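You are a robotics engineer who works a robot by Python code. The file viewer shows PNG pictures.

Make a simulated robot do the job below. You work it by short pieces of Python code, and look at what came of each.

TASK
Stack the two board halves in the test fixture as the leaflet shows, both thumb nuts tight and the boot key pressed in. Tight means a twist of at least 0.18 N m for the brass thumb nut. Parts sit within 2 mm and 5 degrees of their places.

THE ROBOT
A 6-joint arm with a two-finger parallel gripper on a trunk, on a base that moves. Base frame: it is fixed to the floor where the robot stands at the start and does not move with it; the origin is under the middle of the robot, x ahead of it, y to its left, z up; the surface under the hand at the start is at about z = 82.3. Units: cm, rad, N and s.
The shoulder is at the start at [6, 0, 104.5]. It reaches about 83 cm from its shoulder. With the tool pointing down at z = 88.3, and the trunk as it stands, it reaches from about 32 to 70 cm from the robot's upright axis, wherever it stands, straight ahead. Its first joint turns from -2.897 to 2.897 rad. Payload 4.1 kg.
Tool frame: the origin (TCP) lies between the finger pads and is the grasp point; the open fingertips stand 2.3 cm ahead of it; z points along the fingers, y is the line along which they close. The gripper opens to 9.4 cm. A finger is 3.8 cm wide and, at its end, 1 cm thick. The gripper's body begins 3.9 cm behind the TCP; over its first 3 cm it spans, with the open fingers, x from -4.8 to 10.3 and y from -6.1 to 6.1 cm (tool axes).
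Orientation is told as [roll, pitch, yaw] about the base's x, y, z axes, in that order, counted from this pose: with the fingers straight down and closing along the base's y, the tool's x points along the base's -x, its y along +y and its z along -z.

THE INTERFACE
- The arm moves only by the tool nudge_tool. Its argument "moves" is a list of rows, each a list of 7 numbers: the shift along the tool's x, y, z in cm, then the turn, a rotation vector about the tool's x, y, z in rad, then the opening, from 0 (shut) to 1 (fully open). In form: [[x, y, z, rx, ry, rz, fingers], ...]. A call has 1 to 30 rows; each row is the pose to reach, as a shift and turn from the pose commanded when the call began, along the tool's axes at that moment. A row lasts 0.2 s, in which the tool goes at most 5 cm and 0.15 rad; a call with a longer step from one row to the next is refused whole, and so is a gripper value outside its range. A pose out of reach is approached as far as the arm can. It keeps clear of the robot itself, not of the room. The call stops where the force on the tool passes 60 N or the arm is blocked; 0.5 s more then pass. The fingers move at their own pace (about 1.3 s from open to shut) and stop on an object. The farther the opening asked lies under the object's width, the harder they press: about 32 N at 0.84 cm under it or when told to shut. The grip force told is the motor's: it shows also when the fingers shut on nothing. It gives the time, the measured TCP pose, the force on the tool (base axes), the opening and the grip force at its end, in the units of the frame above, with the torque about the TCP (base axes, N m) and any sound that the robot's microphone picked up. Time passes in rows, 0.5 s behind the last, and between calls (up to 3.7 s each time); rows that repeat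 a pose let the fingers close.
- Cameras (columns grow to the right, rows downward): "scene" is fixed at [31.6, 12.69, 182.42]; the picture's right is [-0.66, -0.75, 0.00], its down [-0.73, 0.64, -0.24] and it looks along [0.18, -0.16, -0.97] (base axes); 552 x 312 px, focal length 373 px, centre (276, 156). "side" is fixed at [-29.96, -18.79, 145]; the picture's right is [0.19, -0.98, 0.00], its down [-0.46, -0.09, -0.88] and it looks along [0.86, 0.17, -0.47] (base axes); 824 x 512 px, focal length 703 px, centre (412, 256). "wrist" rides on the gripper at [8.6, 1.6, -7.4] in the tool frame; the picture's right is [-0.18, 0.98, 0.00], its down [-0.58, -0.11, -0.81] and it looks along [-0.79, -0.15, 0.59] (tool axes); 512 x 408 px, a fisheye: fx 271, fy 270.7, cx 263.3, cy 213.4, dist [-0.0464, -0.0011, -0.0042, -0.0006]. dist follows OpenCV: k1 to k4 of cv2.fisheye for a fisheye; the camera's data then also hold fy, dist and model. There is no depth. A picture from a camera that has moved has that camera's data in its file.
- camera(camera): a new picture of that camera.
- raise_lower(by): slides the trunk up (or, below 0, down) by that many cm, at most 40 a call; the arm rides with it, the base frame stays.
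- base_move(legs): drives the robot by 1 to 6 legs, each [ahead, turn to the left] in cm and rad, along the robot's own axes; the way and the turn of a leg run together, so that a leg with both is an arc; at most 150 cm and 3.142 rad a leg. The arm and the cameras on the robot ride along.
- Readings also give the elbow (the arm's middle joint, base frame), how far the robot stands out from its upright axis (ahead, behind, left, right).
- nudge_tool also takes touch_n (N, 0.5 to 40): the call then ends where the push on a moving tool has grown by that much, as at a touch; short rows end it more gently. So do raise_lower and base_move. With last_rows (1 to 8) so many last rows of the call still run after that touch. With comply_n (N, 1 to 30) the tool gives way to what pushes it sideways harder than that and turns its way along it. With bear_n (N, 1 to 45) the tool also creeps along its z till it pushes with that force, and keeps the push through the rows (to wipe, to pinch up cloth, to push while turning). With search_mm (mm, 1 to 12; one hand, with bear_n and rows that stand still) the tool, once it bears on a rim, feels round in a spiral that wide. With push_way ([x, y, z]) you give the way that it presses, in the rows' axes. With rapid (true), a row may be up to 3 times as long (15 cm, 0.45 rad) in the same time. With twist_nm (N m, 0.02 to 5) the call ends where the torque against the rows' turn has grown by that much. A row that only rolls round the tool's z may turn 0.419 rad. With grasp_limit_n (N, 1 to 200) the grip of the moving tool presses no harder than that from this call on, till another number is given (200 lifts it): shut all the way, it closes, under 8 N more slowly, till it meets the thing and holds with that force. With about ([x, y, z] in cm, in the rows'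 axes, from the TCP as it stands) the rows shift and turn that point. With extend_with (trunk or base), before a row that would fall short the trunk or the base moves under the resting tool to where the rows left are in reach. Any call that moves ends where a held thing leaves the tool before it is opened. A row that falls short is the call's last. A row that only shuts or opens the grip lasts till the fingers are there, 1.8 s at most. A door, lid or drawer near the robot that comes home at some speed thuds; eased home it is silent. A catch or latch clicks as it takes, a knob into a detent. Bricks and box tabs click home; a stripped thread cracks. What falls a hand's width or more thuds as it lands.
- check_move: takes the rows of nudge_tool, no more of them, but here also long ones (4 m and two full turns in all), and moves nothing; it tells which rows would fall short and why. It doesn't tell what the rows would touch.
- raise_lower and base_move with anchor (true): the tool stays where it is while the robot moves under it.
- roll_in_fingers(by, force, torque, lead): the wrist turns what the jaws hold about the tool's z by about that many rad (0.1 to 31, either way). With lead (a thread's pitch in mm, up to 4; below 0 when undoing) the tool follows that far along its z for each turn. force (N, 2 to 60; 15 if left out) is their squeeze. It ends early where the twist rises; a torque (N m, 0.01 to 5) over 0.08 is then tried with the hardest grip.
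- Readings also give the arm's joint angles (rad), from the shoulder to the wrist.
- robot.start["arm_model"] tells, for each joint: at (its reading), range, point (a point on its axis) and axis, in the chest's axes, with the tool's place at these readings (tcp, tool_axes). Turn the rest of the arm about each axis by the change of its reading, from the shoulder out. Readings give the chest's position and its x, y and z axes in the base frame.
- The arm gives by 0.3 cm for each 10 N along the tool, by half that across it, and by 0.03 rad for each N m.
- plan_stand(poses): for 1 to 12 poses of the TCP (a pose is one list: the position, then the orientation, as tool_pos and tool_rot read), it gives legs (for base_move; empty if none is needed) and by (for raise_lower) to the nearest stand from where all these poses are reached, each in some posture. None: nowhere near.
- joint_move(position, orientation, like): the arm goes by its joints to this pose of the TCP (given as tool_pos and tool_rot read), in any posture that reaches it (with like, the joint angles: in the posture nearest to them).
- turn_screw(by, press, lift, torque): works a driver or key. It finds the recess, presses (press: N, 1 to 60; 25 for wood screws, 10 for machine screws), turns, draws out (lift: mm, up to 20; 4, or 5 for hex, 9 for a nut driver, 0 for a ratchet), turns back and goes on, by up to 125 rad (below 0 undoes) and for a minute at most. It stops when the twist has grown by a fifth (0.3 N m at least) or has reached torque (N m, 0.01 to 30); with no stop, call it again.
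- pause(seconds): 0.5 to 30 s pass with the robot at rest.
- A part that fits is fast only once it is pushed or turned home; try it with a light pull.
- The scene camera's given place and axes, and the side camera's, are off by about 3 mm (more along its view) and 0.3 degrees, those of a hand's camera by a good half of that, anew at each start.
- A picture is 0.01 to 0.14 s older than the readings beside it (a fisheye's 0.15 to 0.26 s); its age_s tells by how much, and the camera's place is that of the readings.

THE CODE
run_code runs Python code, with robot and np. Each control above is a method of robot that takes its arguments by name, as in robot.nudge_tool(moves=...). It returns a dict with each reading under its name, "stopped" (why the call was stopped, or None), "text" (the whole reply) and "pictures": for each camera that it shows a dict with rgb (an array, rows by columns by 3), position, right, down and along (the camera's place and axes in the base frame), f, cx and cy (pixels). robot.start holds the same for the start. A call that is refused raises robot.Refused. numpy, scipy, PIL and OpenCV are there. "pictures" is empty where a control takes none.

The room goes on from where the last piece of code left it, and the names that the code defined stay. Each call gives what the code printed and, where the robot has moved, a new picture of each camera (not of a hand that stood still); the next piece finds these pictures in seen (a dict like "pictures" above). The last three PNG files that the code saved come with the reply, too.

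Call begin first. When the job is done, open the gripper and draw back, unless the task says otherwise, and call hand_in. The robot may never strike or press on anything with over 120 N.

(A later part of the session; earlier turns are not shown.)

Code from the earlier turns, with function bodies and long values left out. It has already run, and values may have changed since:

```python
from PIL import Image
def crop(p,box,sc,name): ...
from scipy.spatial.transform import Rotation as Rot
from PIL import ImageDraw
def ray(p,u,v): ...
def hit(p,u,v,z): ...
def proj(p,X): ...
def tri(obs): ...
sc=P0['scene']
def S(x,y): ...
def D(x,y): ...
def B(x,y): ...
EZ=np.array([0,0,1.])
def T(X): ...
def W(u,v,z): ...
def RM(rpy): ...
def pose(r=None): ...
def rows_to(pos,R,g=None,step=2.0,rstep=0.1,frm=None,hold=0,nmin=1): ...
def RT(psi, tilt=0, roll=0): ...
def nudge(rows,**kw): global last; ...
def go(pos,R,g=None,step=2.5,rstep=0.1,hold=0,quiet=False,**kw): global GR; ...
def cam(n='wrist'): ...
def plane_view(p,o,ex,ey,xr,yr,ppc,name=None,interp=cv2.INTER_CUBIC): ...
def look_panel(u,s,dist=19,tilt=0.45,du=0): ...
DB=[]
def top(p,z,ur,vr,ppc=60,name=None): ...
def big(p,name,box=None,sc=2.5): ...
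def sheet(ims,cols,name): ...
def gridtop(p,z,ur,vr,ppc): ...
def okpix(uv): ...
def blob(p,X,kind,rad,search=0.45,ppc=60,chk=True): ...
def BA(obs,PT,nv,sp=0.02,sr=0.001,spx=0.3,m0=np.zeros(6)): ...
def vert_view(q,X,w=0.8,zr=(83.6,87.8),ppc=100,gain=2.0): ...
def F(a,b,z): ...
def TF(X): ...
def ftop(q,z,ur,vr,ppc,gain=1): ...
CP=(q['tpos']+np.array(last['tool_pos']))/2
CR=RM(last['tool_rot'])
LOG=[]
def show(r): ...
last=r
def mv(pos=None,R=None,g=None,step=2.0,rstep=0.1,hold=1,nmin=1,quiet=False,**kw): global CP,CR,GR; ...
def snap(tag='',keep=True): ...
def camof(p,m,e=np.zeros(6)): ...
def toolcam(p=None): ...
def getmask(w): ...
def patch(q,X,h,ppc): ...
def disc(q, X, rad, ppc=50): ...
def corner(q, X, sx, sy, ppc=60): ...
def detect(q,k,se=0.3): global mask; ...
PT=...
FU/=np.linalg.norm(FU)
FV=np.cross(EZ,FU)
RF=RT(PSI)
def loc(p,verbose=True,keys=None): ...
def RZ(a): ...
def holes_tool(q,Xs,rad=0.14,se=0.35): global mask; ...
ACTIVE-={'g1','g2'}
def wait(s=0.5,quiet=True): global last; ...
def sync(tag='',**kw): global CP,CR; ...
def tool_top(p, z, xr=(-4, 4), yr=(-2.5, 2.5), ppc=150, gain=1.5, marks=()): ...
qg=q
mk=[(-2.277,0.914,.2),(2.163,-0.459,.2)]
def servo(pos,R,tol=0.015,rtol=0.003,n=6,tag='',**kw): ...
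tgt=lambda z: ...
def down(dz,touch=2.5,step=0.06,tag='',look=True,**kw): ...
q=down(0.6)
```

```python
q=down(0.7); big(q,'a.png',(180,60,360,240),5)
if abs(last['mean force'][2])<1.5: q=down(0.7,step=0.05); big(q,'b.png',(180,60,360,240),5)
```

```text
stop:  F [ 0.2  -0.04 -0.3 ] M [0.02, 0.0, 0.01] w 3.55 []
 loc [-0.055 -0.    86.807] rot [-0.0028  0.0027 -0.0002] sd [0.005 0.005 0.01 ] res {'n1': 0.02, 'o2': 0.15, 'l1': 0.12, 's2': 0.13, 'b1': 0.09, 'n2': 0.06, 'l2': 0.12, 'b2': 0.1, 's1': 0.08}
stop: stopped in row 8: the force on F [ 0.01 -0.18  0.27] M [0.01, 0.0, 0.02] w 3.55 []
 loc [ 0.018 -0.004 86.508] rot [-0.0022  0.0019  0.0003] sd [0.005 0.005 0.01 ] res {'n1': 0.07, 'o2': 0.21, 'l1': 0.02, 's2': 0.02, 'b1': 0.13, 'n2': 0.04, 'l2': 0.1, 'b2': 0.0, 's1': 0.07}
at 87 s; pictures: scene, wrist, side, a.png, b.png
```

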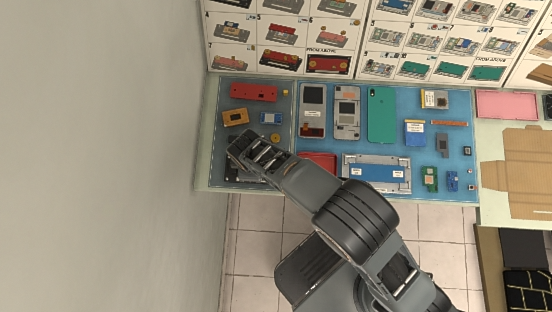

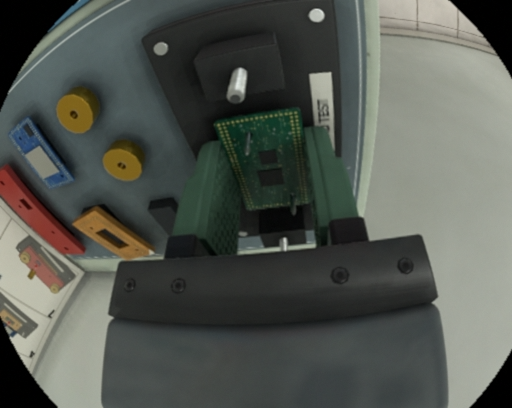

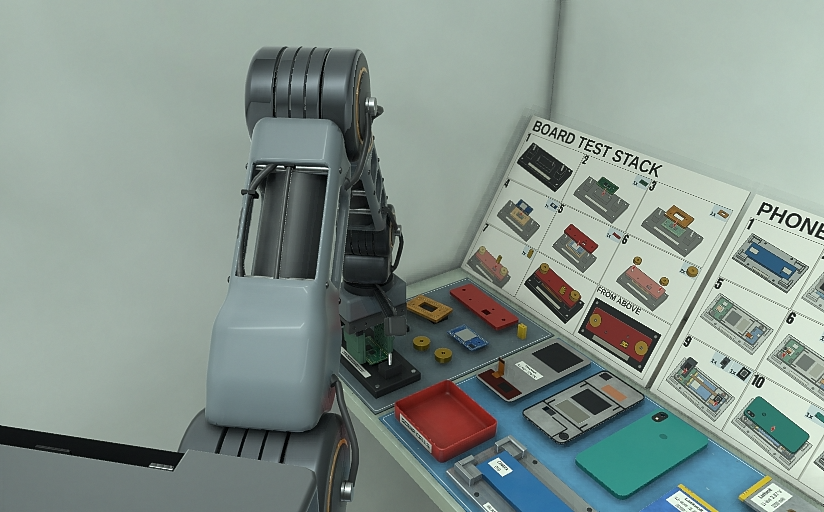

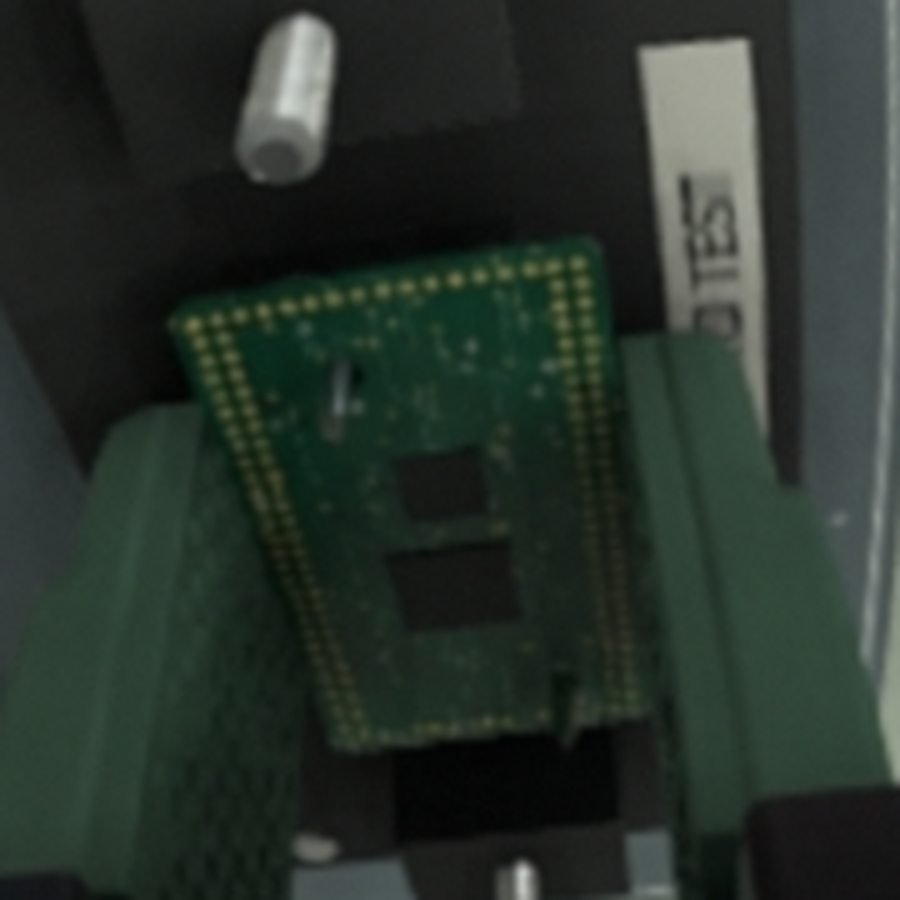

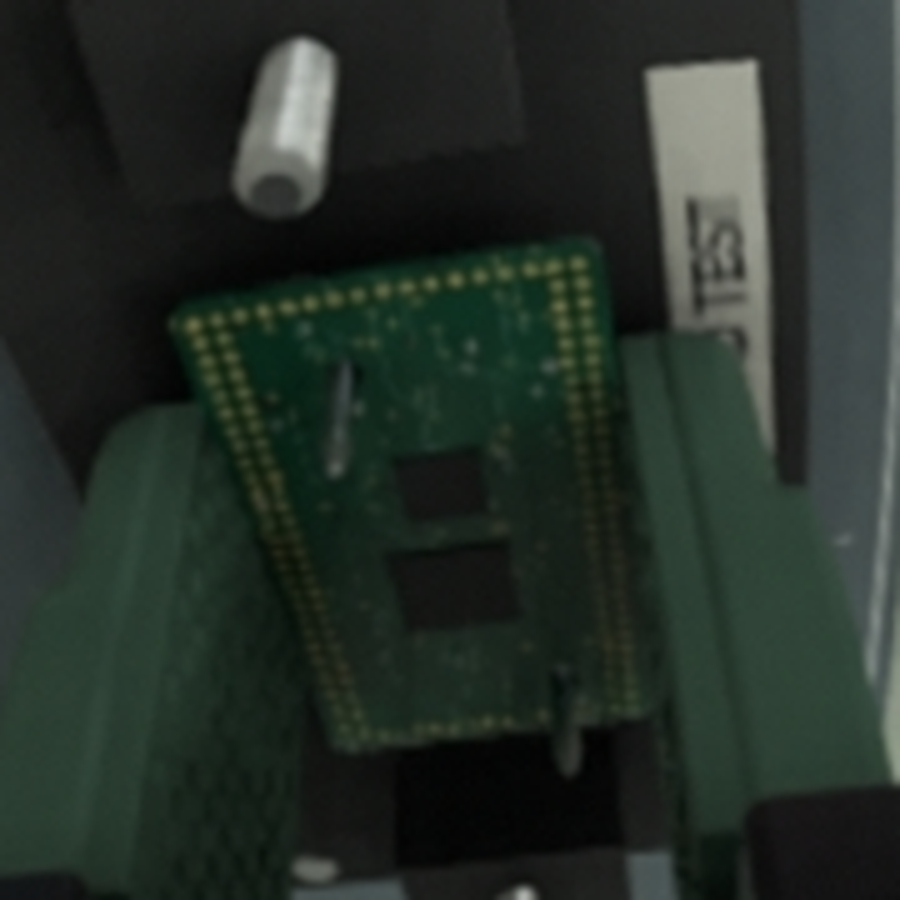

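```python
def force(): 
    return np.round(np.array(wait(0.8)['mean force'])@np.stack([FU,FV,EZ],1),2)
for i in range(3):
    mv(CP-[0,0,0.06],quiet=True); f=force(); print(f,last['ft_torque']); q=loc(snap('',False))
    if f[2]>3: break
big(q,'b.png',(180,60,360,240),5)
```

```text
[ 0.2  -0.26  2.7 ] [-0.05, 0.02, -0.02]
 loc [ 0.017 -0.006 86.508] rot [-0.0011  0.0018  0.0005] sd [0.005 0.005 0.01 ] res {'n1': 0.08, 'o2': 0.08, 'l1': 0.15, 's2': 0.06, 'b1': 0.11, 'n2': 0.07, 'l2': 0.09, 'b2': 0.01, 's1': 0.08}
[ 0.21 -0.03  2.43] [0.0, 0.01, -0.01]
 loc [ 0.017 -0.002 86.508] rot [-0.0012  0.0018  0.0007] sd [0.005 0.005 0.01 ] res {'n1': 0.04, 'o2': 0.14, 'l1': 0.15, 's2': 0.07, 'b1': 0.11, 'n2': 0.08, 'l2': 0.1, 'b2': 0.06, 's1': 0.07}
[ 0.44 -0.58  5.24] [-0.07, 0.02, -0.05]
 loc [ 0.015 -0.004 86.503] rot [0.0001 0.0024 0.0005] sd [0.005 0.005 0.01 ] res {'n1': 0.05, 'o2': 0.18, 'l1': 0.11, 's2': 0.05, 'b1': 0.09, 'n2': 0.06, 'l2': 0.04, 'b2': 0.13, 's1': 0.08}
at 91 s; pictures: scene, wrist, side, b.png
```

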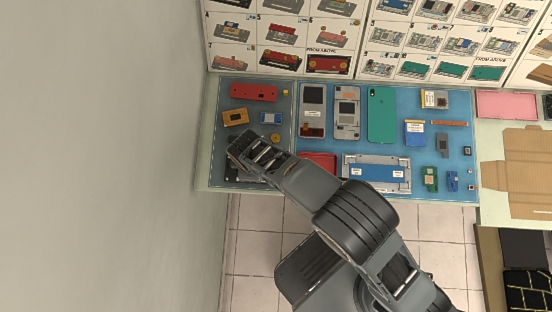

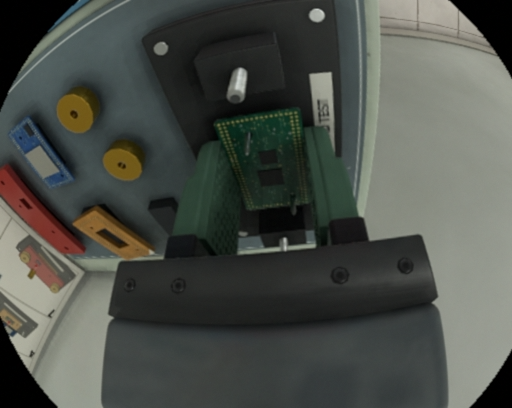

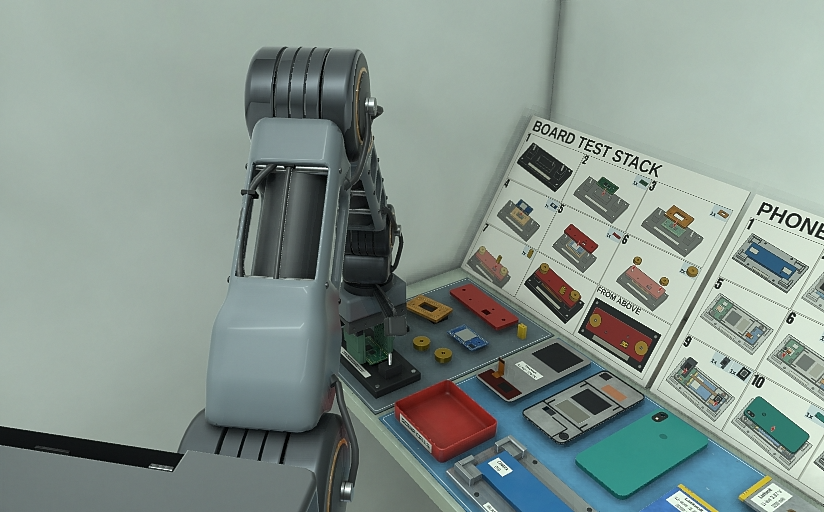

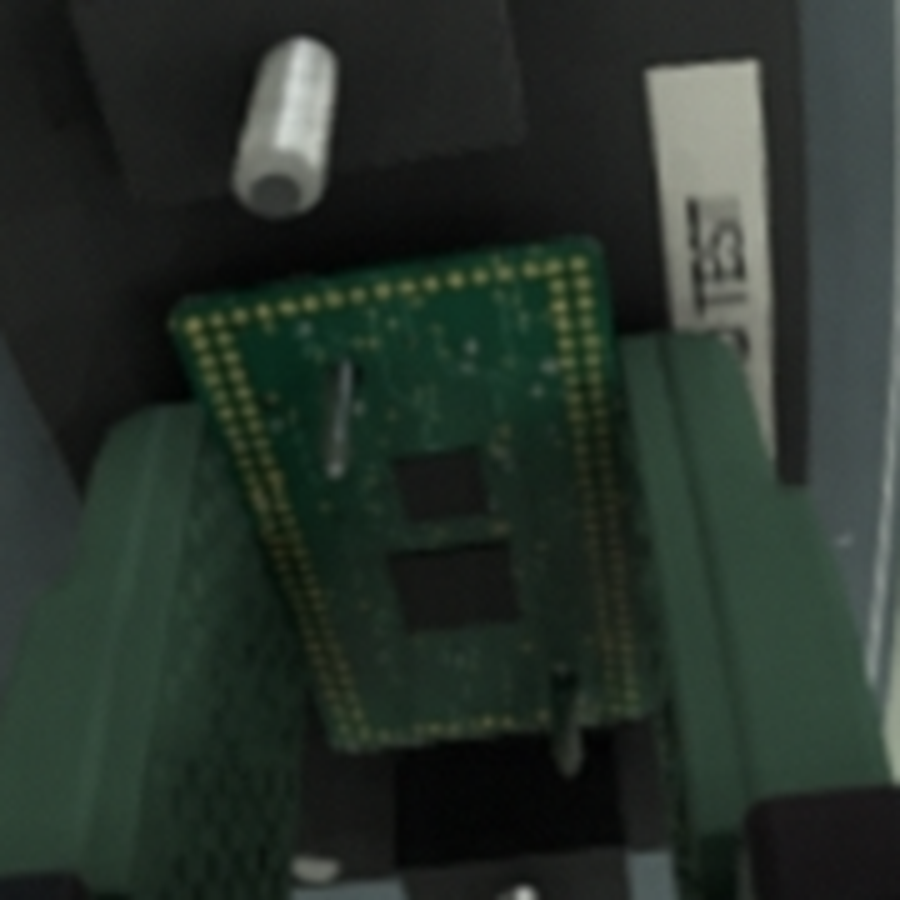

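```python
mv(CP+[0,0,0.14],quiet=True)
mv(g=4.6/9.4,hold=2)
q=sync('g_rel')
mv(F(0,0,88.6),RF,step=0.5,quiet=True); q=sync('g_done'); big(q,'a.png')
mv(F(0,0,90.5),RF,g=5.4/9.4,quiet=True)
def part_pose(a,b):
    A,B_=TF(PT[a]),TF(PT[b]); d=B_-A; th=np.arctan2(d[1],d[0])-np.arctan2(1.4,4.4)
    c=(A+B_)[:2]/2+np.array([[np.cos(th),-np.sin(th)],[np.sin(th),np.cos(th)]])@[0.1,0.2]
    return c,th
oc,oth=part_pose('o1','o2'); print(oc,oth)
mv(F(oc[0]+2,oc[1],90.5),RZ(oth)); q=sync('o_hi'); big(q,'b.png')
for z in (100,105,110,115): print(z,T(hit(sc,207,110,z)).round(1))
```

```text
t 92.4 F-frame [-0.09  0.04 86.63] rot [0.001, -0.003, 0.793] F [0.0, -0.6, 0.6] M [0.01, 0.01, -0.06] w 4.63 gf 0.0 ['mean force: [-0.23, -0.17, 0.05]']
 loc [ 0.006 -0.009 86.501] rot [-0.0018  0.0021  0.0004] sd [0.005 0.005 0.01 ] res {'n1': 0.01, 'o2': 0.2, 'l1': 0.01, 's2': 0.11, 's3': 0.27, 'b1': 0.05, 'n2': 0.13, 'l2': 0.01, 'b2': 0.03, 's1': 0.05}
 loc [-0.055  0.073 88.537] rot [-0.0019  0.0026  0.0002] sd [0.007 0.006 0.011] res {'n1': 0.11, 'l1': 0.02, 's2': 0.08, 's3': 0.14, 'b1': 0.11, 'n2': 0.07, 'l2': 0.09, 'b2': 0.13}
[-6.00999221 14.61924609] 0.26347176910755327
t 97.5 F-frame [-4.05 14.38 90.61] rot [0.001, 0.006, 1.055] F [-0.8, -0.1, 0.1] M [0.01, 0.0, 0.03] w 5.44 gf 0.0 []
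 loc [-4.072 14.505 90.618] rot [ 0.0004 -0.0066  0.2624] sd [0.009 0.009 0.011] res {'n1': 0.0, 'r4': 0.22, 'o2': 0.17, 'o1': 0.04, 'r3': 0.1, 's3': 0.33, 'b1': 0.08, 'r1': 0.15}
100 [-10.6   9.9 100. ]
105 [ -9.5   8.1 105. ]
110 [ -8.4   6.3 110. ]
115 [ -7.3   4.4 115. ]
at 98 s; pictures: scene, wrist, side, a.png, b.png
```

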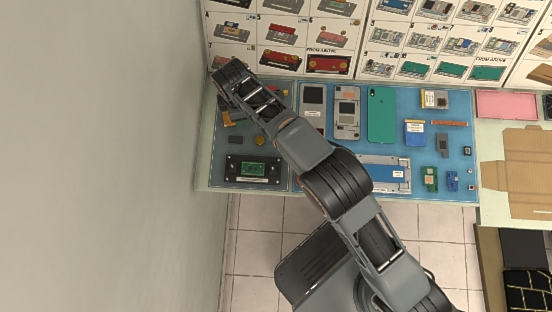

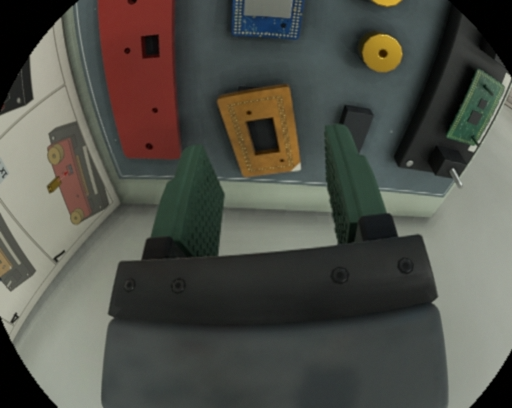

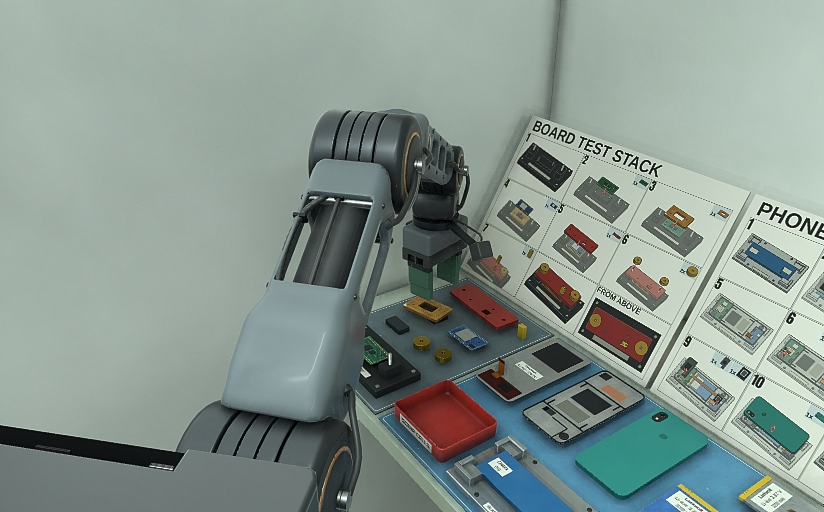

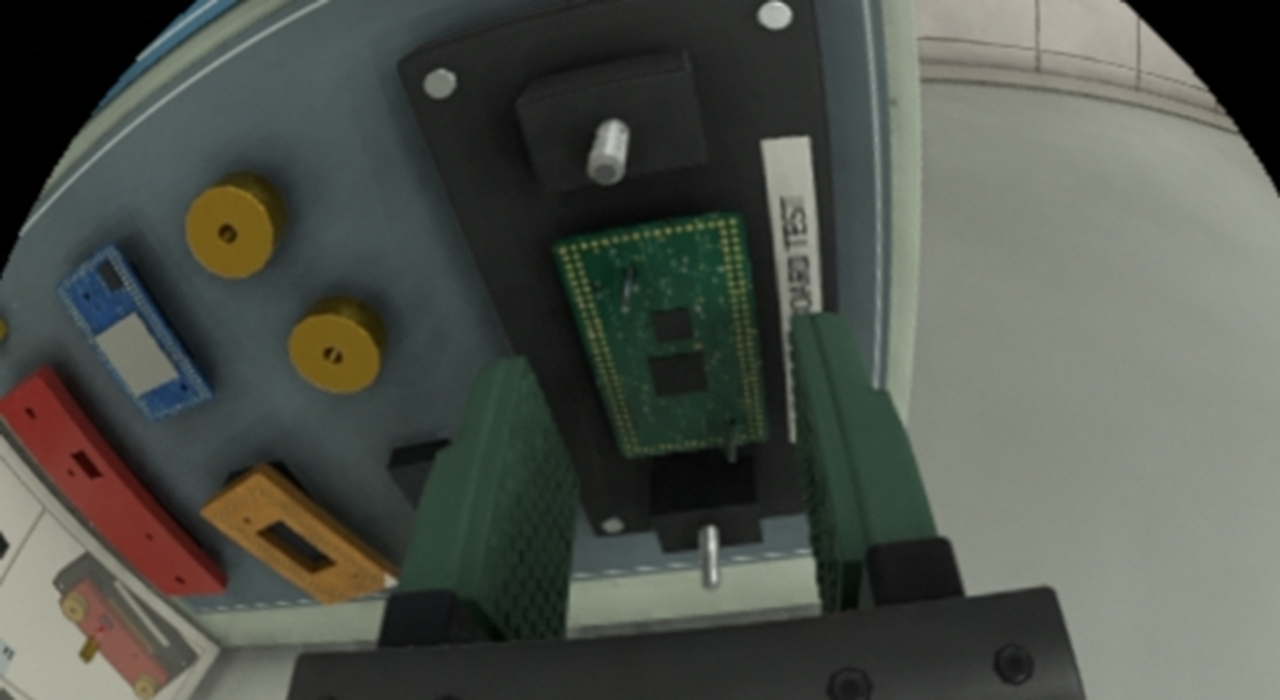

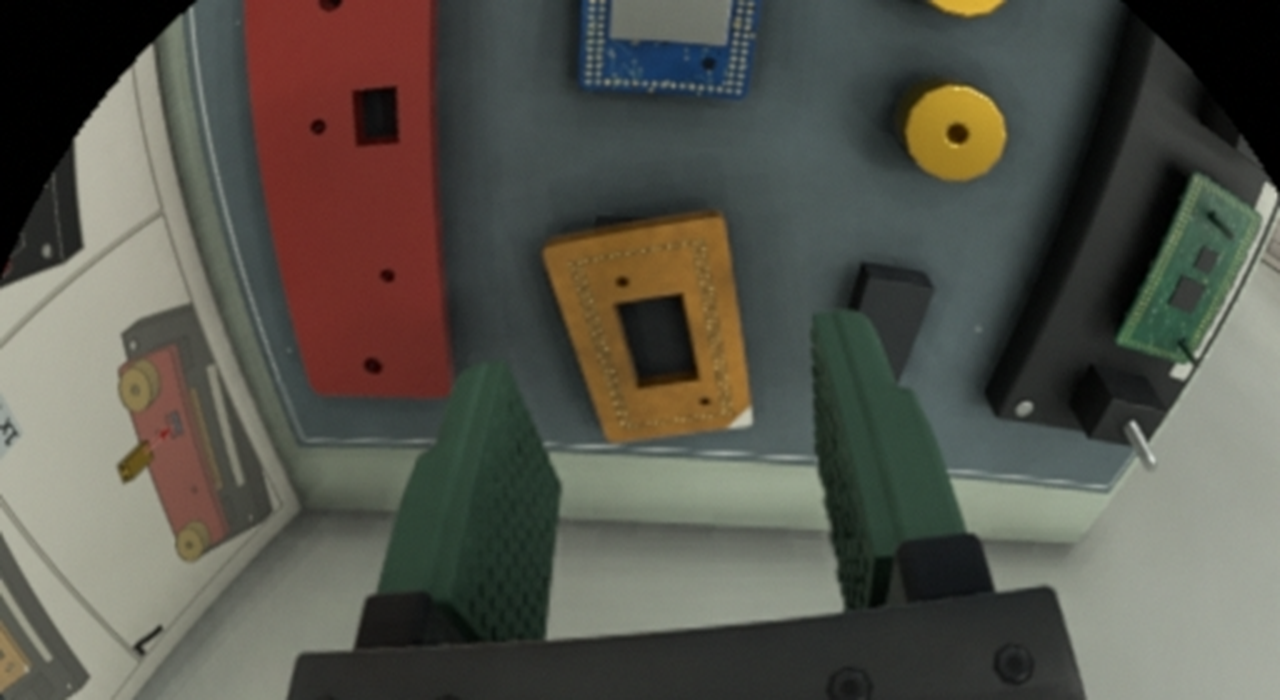

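```python
mv(F(oc[0],oc[1],87.0),RZ(oth),step=1,quiet=True); q=sync('o_hover')
mv(F(oc[0],oc[1],85.35),RZ(oth),step=0.3,touch_n=4); q=sync('o_low'); qo_pre=q
print([(q['Rt'].T@(PT[k]-q['tpos'])).round(3) for k in('o1','o2')])
mv(g=0,hold=3,grasp_limit_n=14)
ACTIVE-={'o1','o2'}
q=sync('o_grip'); qo=q; big(q,'a.png')
uv=holes_tool(q,[PT['o1'],PT['o2']]); OH=[(q['Rt'].T@(hit(q,*u,83.78)-q['tpos'])).round(3) for u in uv]; print(OH)
Image.fromarray(tool_top(q,OH[0][2],xr=(-4.5,4.5),yr=(-3,3),marks=[(h[0],h[1],.2) for h in OH])).save('b.png')
```

```text
loc [-5.987 14.716 86.925] rot [0.0014 0.0005 0.2616] sd [0.007 0.006 0.008] res {'l3': 0.12, 'n1': 0.17, 'r4': 0.22, 'o2': 0.18, 'o1': 0.24, 'r3': 0.09, 's3': 0.3, 'r1': 0.23, 's4': 1.49}
t 101.7 F-frame [-6.06 14.56 85.33] rot [0.0, -0.001, 1.057] F [-0.2, -0.4, 0.2] M [0.01, 0.0, 0.0] w 5.44 gf 0.1 []
 loc [-6.033 14.646 85.377] rot [-0.0001  0.0014  0.2626] sd [0.006 0.005 0.007] res {'n1': 0.04, 'r4': 0.21, 'o2': 0.1, 'o1': 0.22, 'r3': 0.07, 's3': 0.52, 'r1': 0.27}
[array([-2.279,  0.933,  1.595]), array([ 2.115, -0.469,  1.606])]
t 104.0 F-frame [-6.1  14.76 85.41] rot [-0.004, -0.001, 1.056] F [3.0, -2.9, -0.2] M [0.01, 0.0, -0.06] w 4.4 gf 11.9 ['mean force: [1.6, -1.0, -0.23]']
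 loc [-6.069 14.739 85.363] rot [0.004  0.0015 0.2628] sd [0.009 0.006 0.009] res {'n1': 0.15, 'r4': 0.17, 'r3': 0.06, 's3': 0.4, 'r1': 0.35}
[array([-2.273,  0.923,  1.582]), array([ 2.132, -0.465,  1.583])]
at 105 s; pictures: scene, wrist, side, a.png, b.png
```

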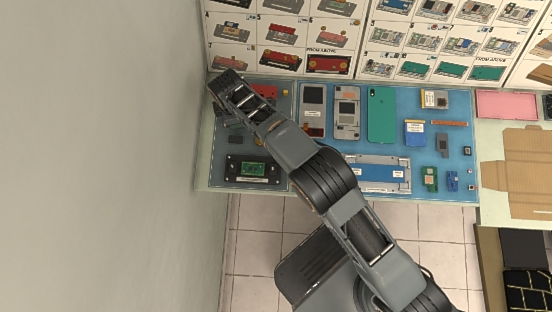

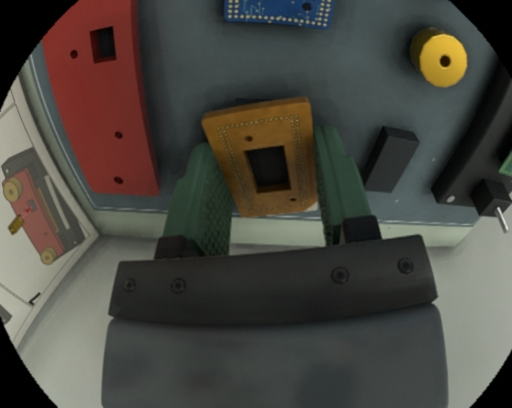

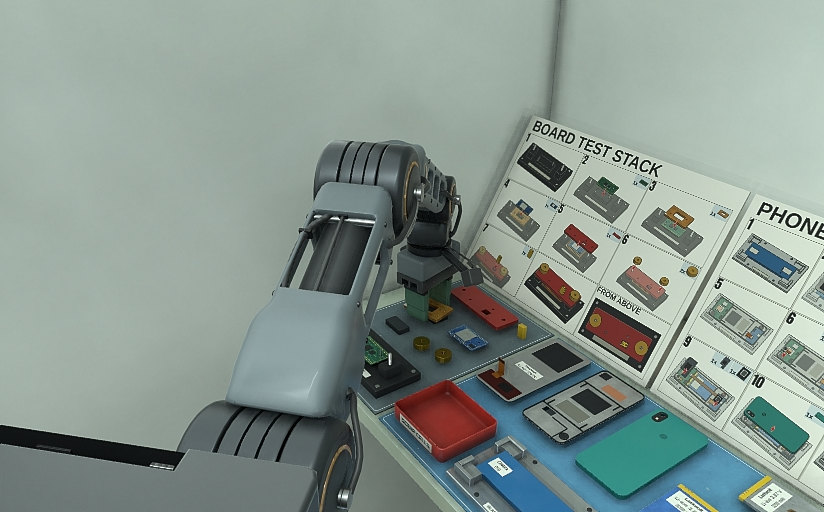

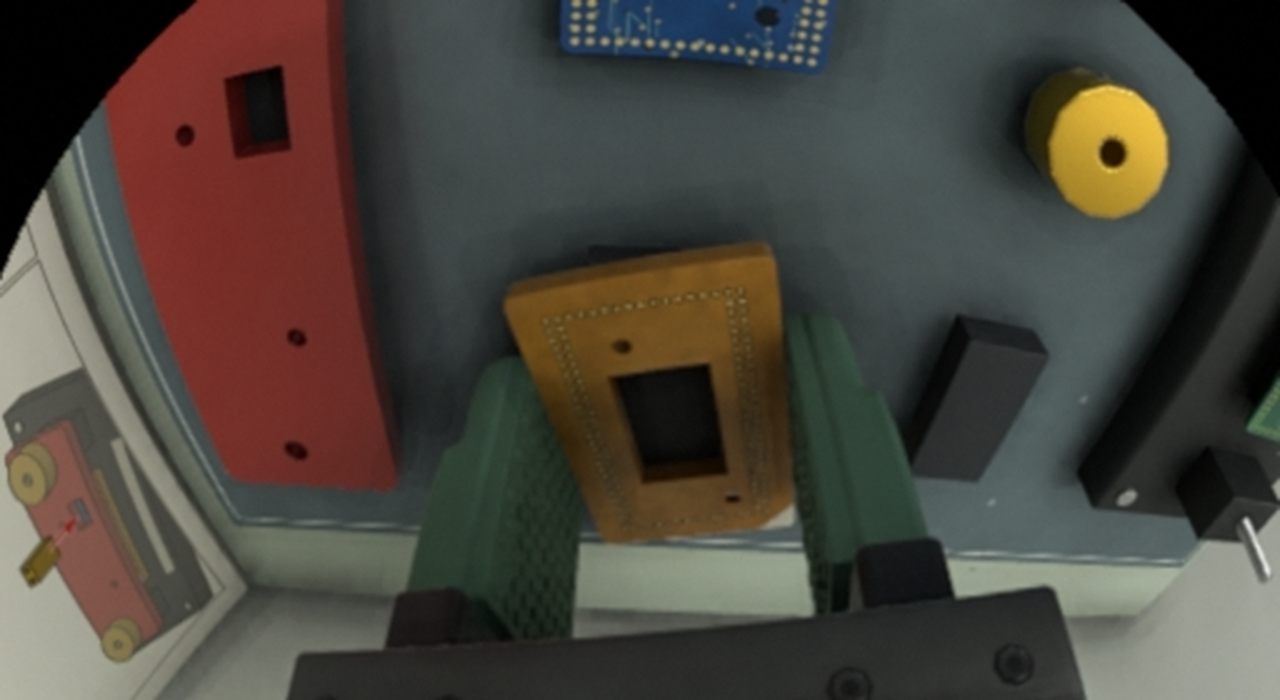

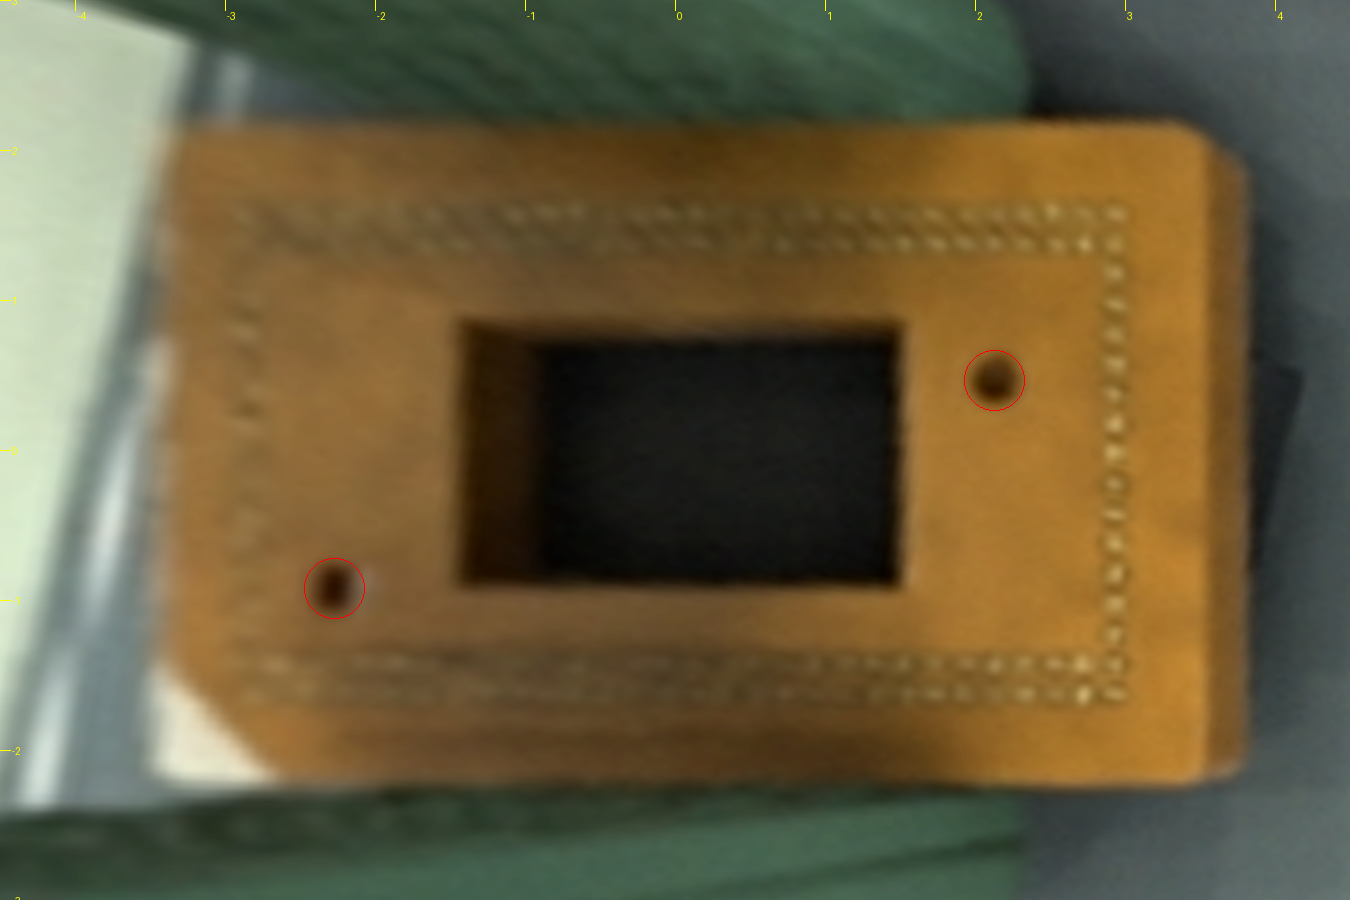

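```python
print(force(),last['grip_width'])
for i in range(3):
    mv(CP+[0,0,0.3],step=0.1,quiet=True); print(force(),last['grip_width'],last['gripper_force'],last['ft_torque'])
q=sync('o_lift'); big(q,'a.png')
Image.fromarray(tool_top(q,OH[0][2],xr=(-4.5,4.5),yr=(-3,3),marks=[(h[0],h[1],.2) for h in OH])).save('b.png')
```

```text
[-0.45  3.16  0.02] 4.4
[ 0.31 -0.28 -0.07] 4.39 12.6 [-0.02, 0.0, -0.03]
[ 0.    0.07 -0.18] 4.39 12.6 [-0.03, 0.04, 0.02]
[ 0.03 -0.19 -0.12] 4.39 12.9 [0.02, -0.04, 0.0]
 loc [-6.043 14.629 86.248] rot [0.001  0.0007 0.2645] sd [0.009 0.007 0.009] res {'n1': 0.14, 'r4': 0.14, 'r3': 0.11, 's3': 0.27, 'r1': 0.36}
at 112 s; pictures: scene, wrist, side, a.png, b.png
```

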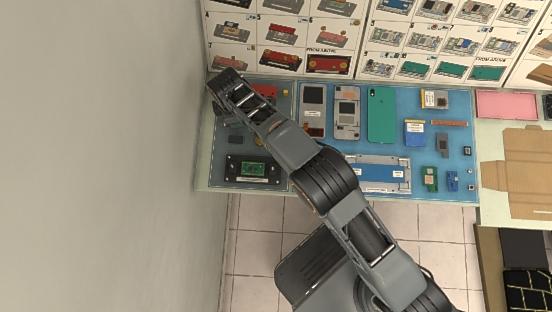

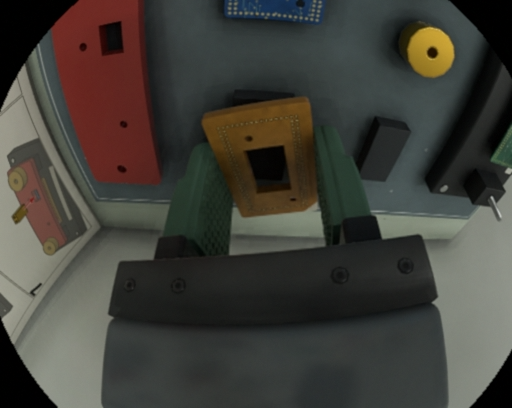

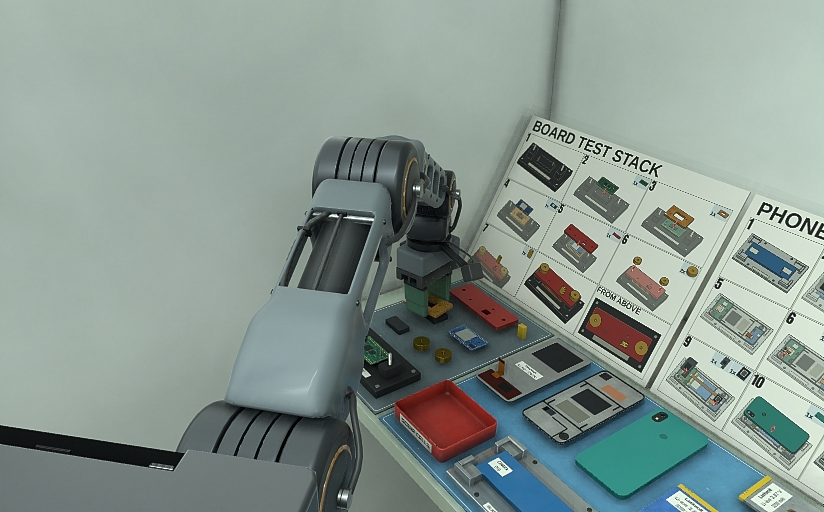

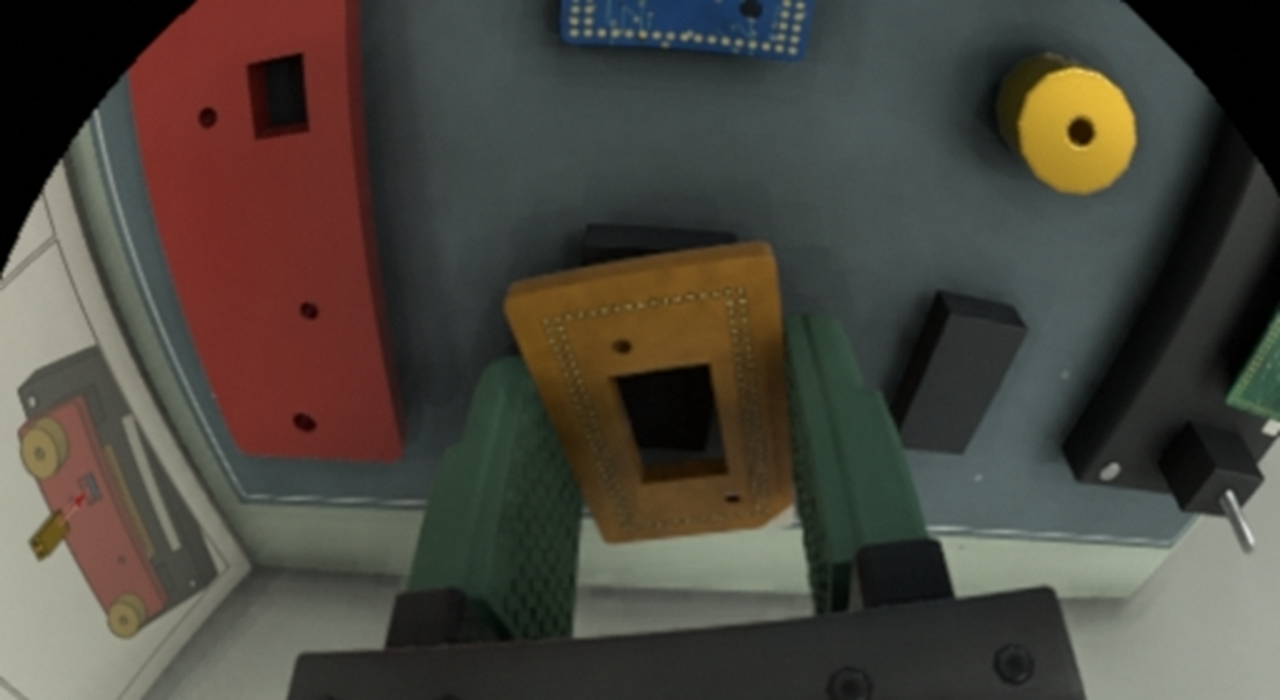

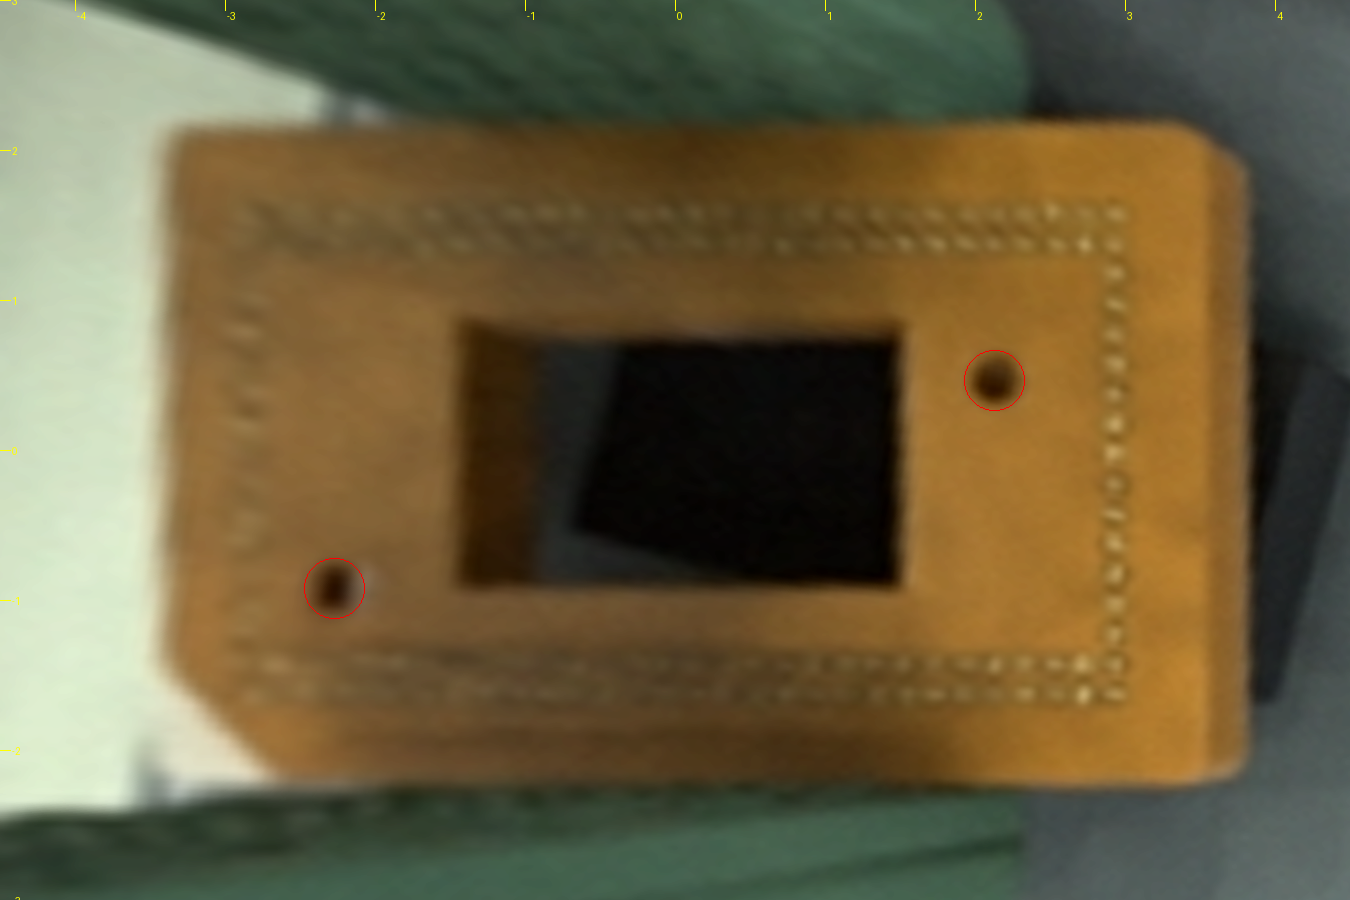

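```python
def servo(pos,R,tol=0.018,rtol=0.003,n=8,tag='',gain=0.6,**kw):
    global CP,CR
    mv(pos,R,step=0.5,quiet=True)
    for i in range(n):
        wait(0.5); q=loc(snap(tag),verbose=False,**kw)
        d=q['tpos']-pos; a=Rot.from_matrix(q['Rt']@R.T).as_rotvec()
        print(' err',(TF(q['tpos'])-TF(pos)).round(3),a.round(4),last['mean force'])
        if np.hypot(*d[:2])<tol and abs(a[2])<rtol and abs(d[2])<0.12: break
        if i==n-1: break
        dd=-gain*d; dd[2]*=(abs(d[2])>0.1)
        mv(CP+dd,Rot.from_euler('z',-gain*a[2]*(abs(a[2])>rtol*0.6)).as_matrix()@CR,quiet=True)
    CP=q['tpos'].copy(); CR=q['Rt'].copy()
    return q
mv(CP+[0,0,4.3],quiet=True)
mv(F(0,0,90.6),RF,quiet=True)
mv(F(-0.03,0.028,88.8),RF,quiet=True); q=sync('o_over')
q=servo(F(-0.03,0.028,88.2),RF,tag='o_al'); loc(DB[-1]); big(q,'a.png')
Image.fromarray(tool_top(q,OH[0][2],xr=(-4.5,4.5),yr=(-3,3),ppc=100,marks=[(h[0],h[1],.2) for h in OH])).save('b.png')
```

```text
loc [ 0.158 -0.081 88.876] rot [0.0019 0.0013 0.0025] sd [0.008 0.007 0.013] res {'n1': 0.04, 'l1': 0.01, 's2': 0.04, 'b1': 0.05, 'n2': 0.06, 'l2': 0.01, 'b2': 0.05}
 err [-0.066  0.102 -0.025] [-0.0005 -0.0027  0.0024] [0.38, 0.2, -0.34]
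 err [-0.058 -0.011 -0.031] [-0.0009 -0.0027  0.0024] [-0.2, -0.07, -0.36]
 err [-0.06  -0.008 -0.033] [-0.0009 -0.0027  0.0024] [-0.17, 0.15, 0.23]
 err [ 0.011 -0.004 -0.059] [ 0.0032 -0.0002 -0.0033] [-0.28, 0.0, 0.12]
 err [ 0.011 -0.005 -0.06 ] [ 0.0031 -0.0003 -0.0032] [-0.13, 0.24, 0.03]
 err [ 0.009 -0.005 -0.057] [ 0.0032 -0.0002 -0.0033] [0.13, 0.13, -0.19]
 err [ 0.01  -0.005 -0.057] [ 0.0031 -0.0003 -0.0032] [-0.23, 0.07, -0.13]
 err [ 0.009 -0.    -0.07 ] [0.0037 0.0003 0.0062] [-0.22, -0.04, -0.57]
 loc [-0.021  0.028 88.13 ] rot [-0.0028  0.0024  0.0062] sd [0.007 0.006 0.012] res {'n1': 0.03, 'l1': 0.05, 's2': 0.05, 'b1': 0.09, 'n2': 0.08, 'l2': 0.06, 'b2': 0.06}
at 125 s; pictures: scene, wrist, side, a.png, b.png
```

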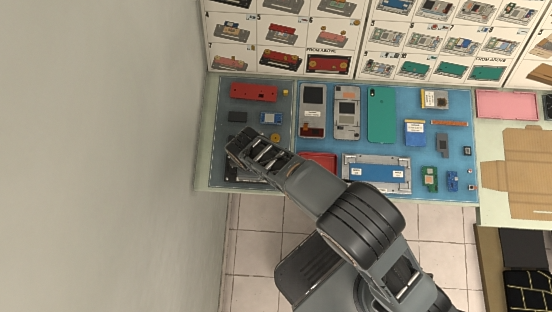

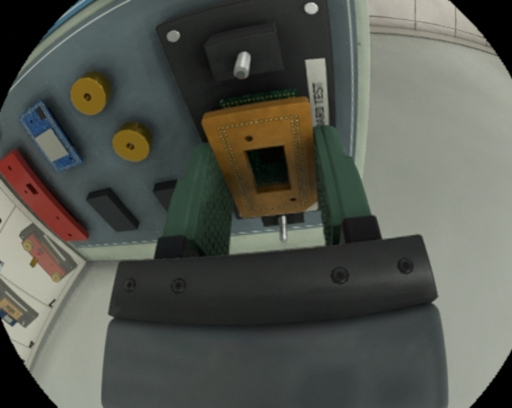

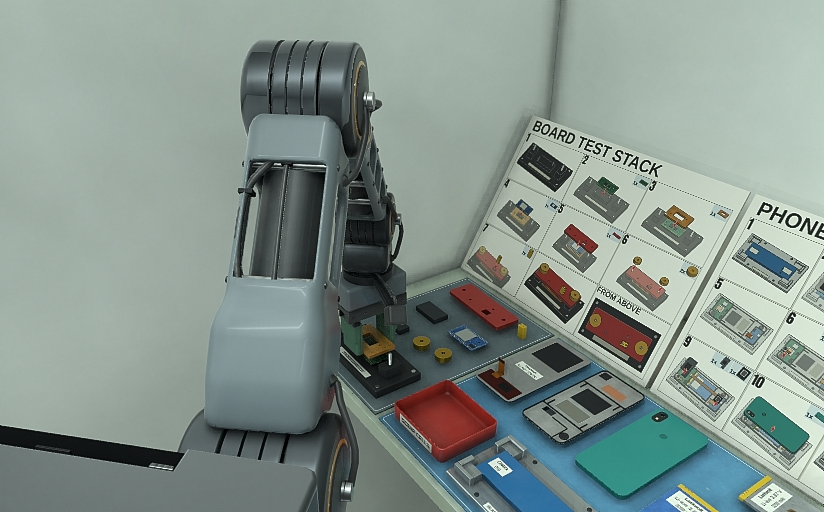

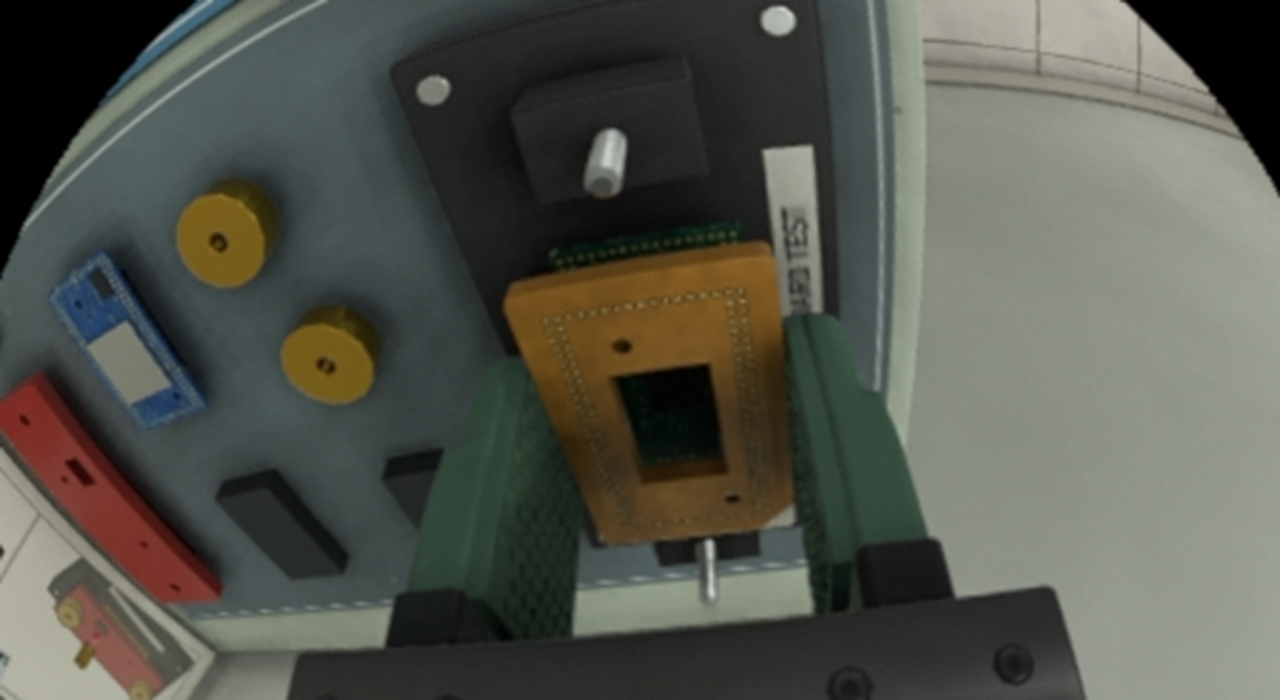

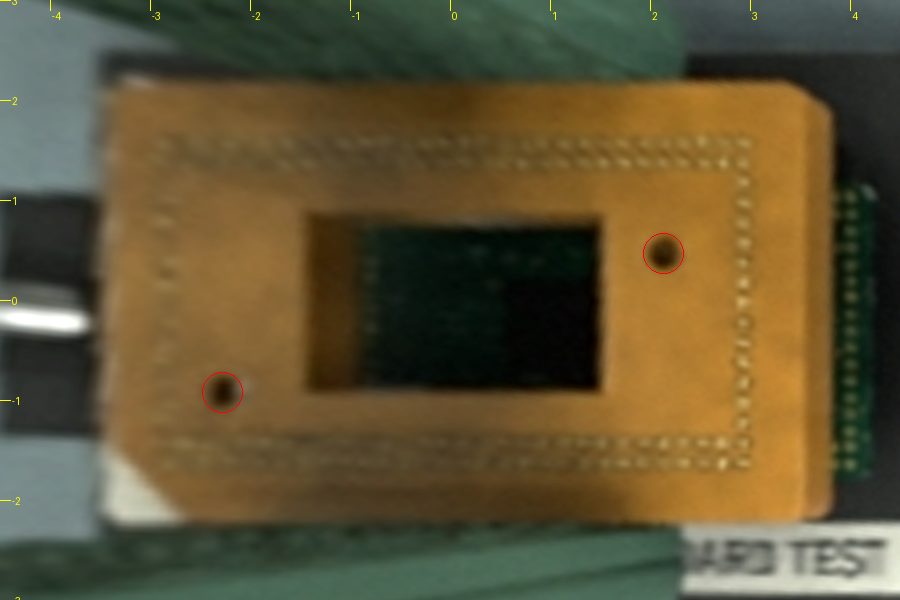

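```python
q=down(0.7); big(q,'a.png',(180,60,360,240),5)
if LOG[-1][2]['stopped'] is None: q=down(1.0,step=0.05); big(q,'b.png',(180,60,360,240),5)
```

```text
stop:  F [0.44 0.19 0.16] M [-0.02, -0.01, 0.01] w 4.39 []
 loc [-0.024  0.058 87.425] rot [-0.0033  0.0015  0.0062] sd [0.006 0.006 0.011] res {'n1': 0.05, 'l1': 0.04, 's2': 0.12, 's3': 0.21, 'b1': 0.14, 'n2': 0.03, 'l2': 0.08, 'b2': 0.04}
stop: stopped in row 18: the force o F [ 0.1  -0.42 -0.05] M [-0.01, -0.05, 0.02] w 4.39 []
 loc [-0.03   0.042 86.762] rot [-0.0028  0.0019  0.006 ] sd [0.005 0.005 0.009] res {'n1': 0.06, 'l1': 0.14, 's2': 0.14, 's3': 0.09, 'b1': 0.08, 'n2': 0.09, 'l2': 0.09, 'b2': 0.11, 's1': 0.08}
at 132 s; pictures: scene, wrist, side, a.png, b.png
```

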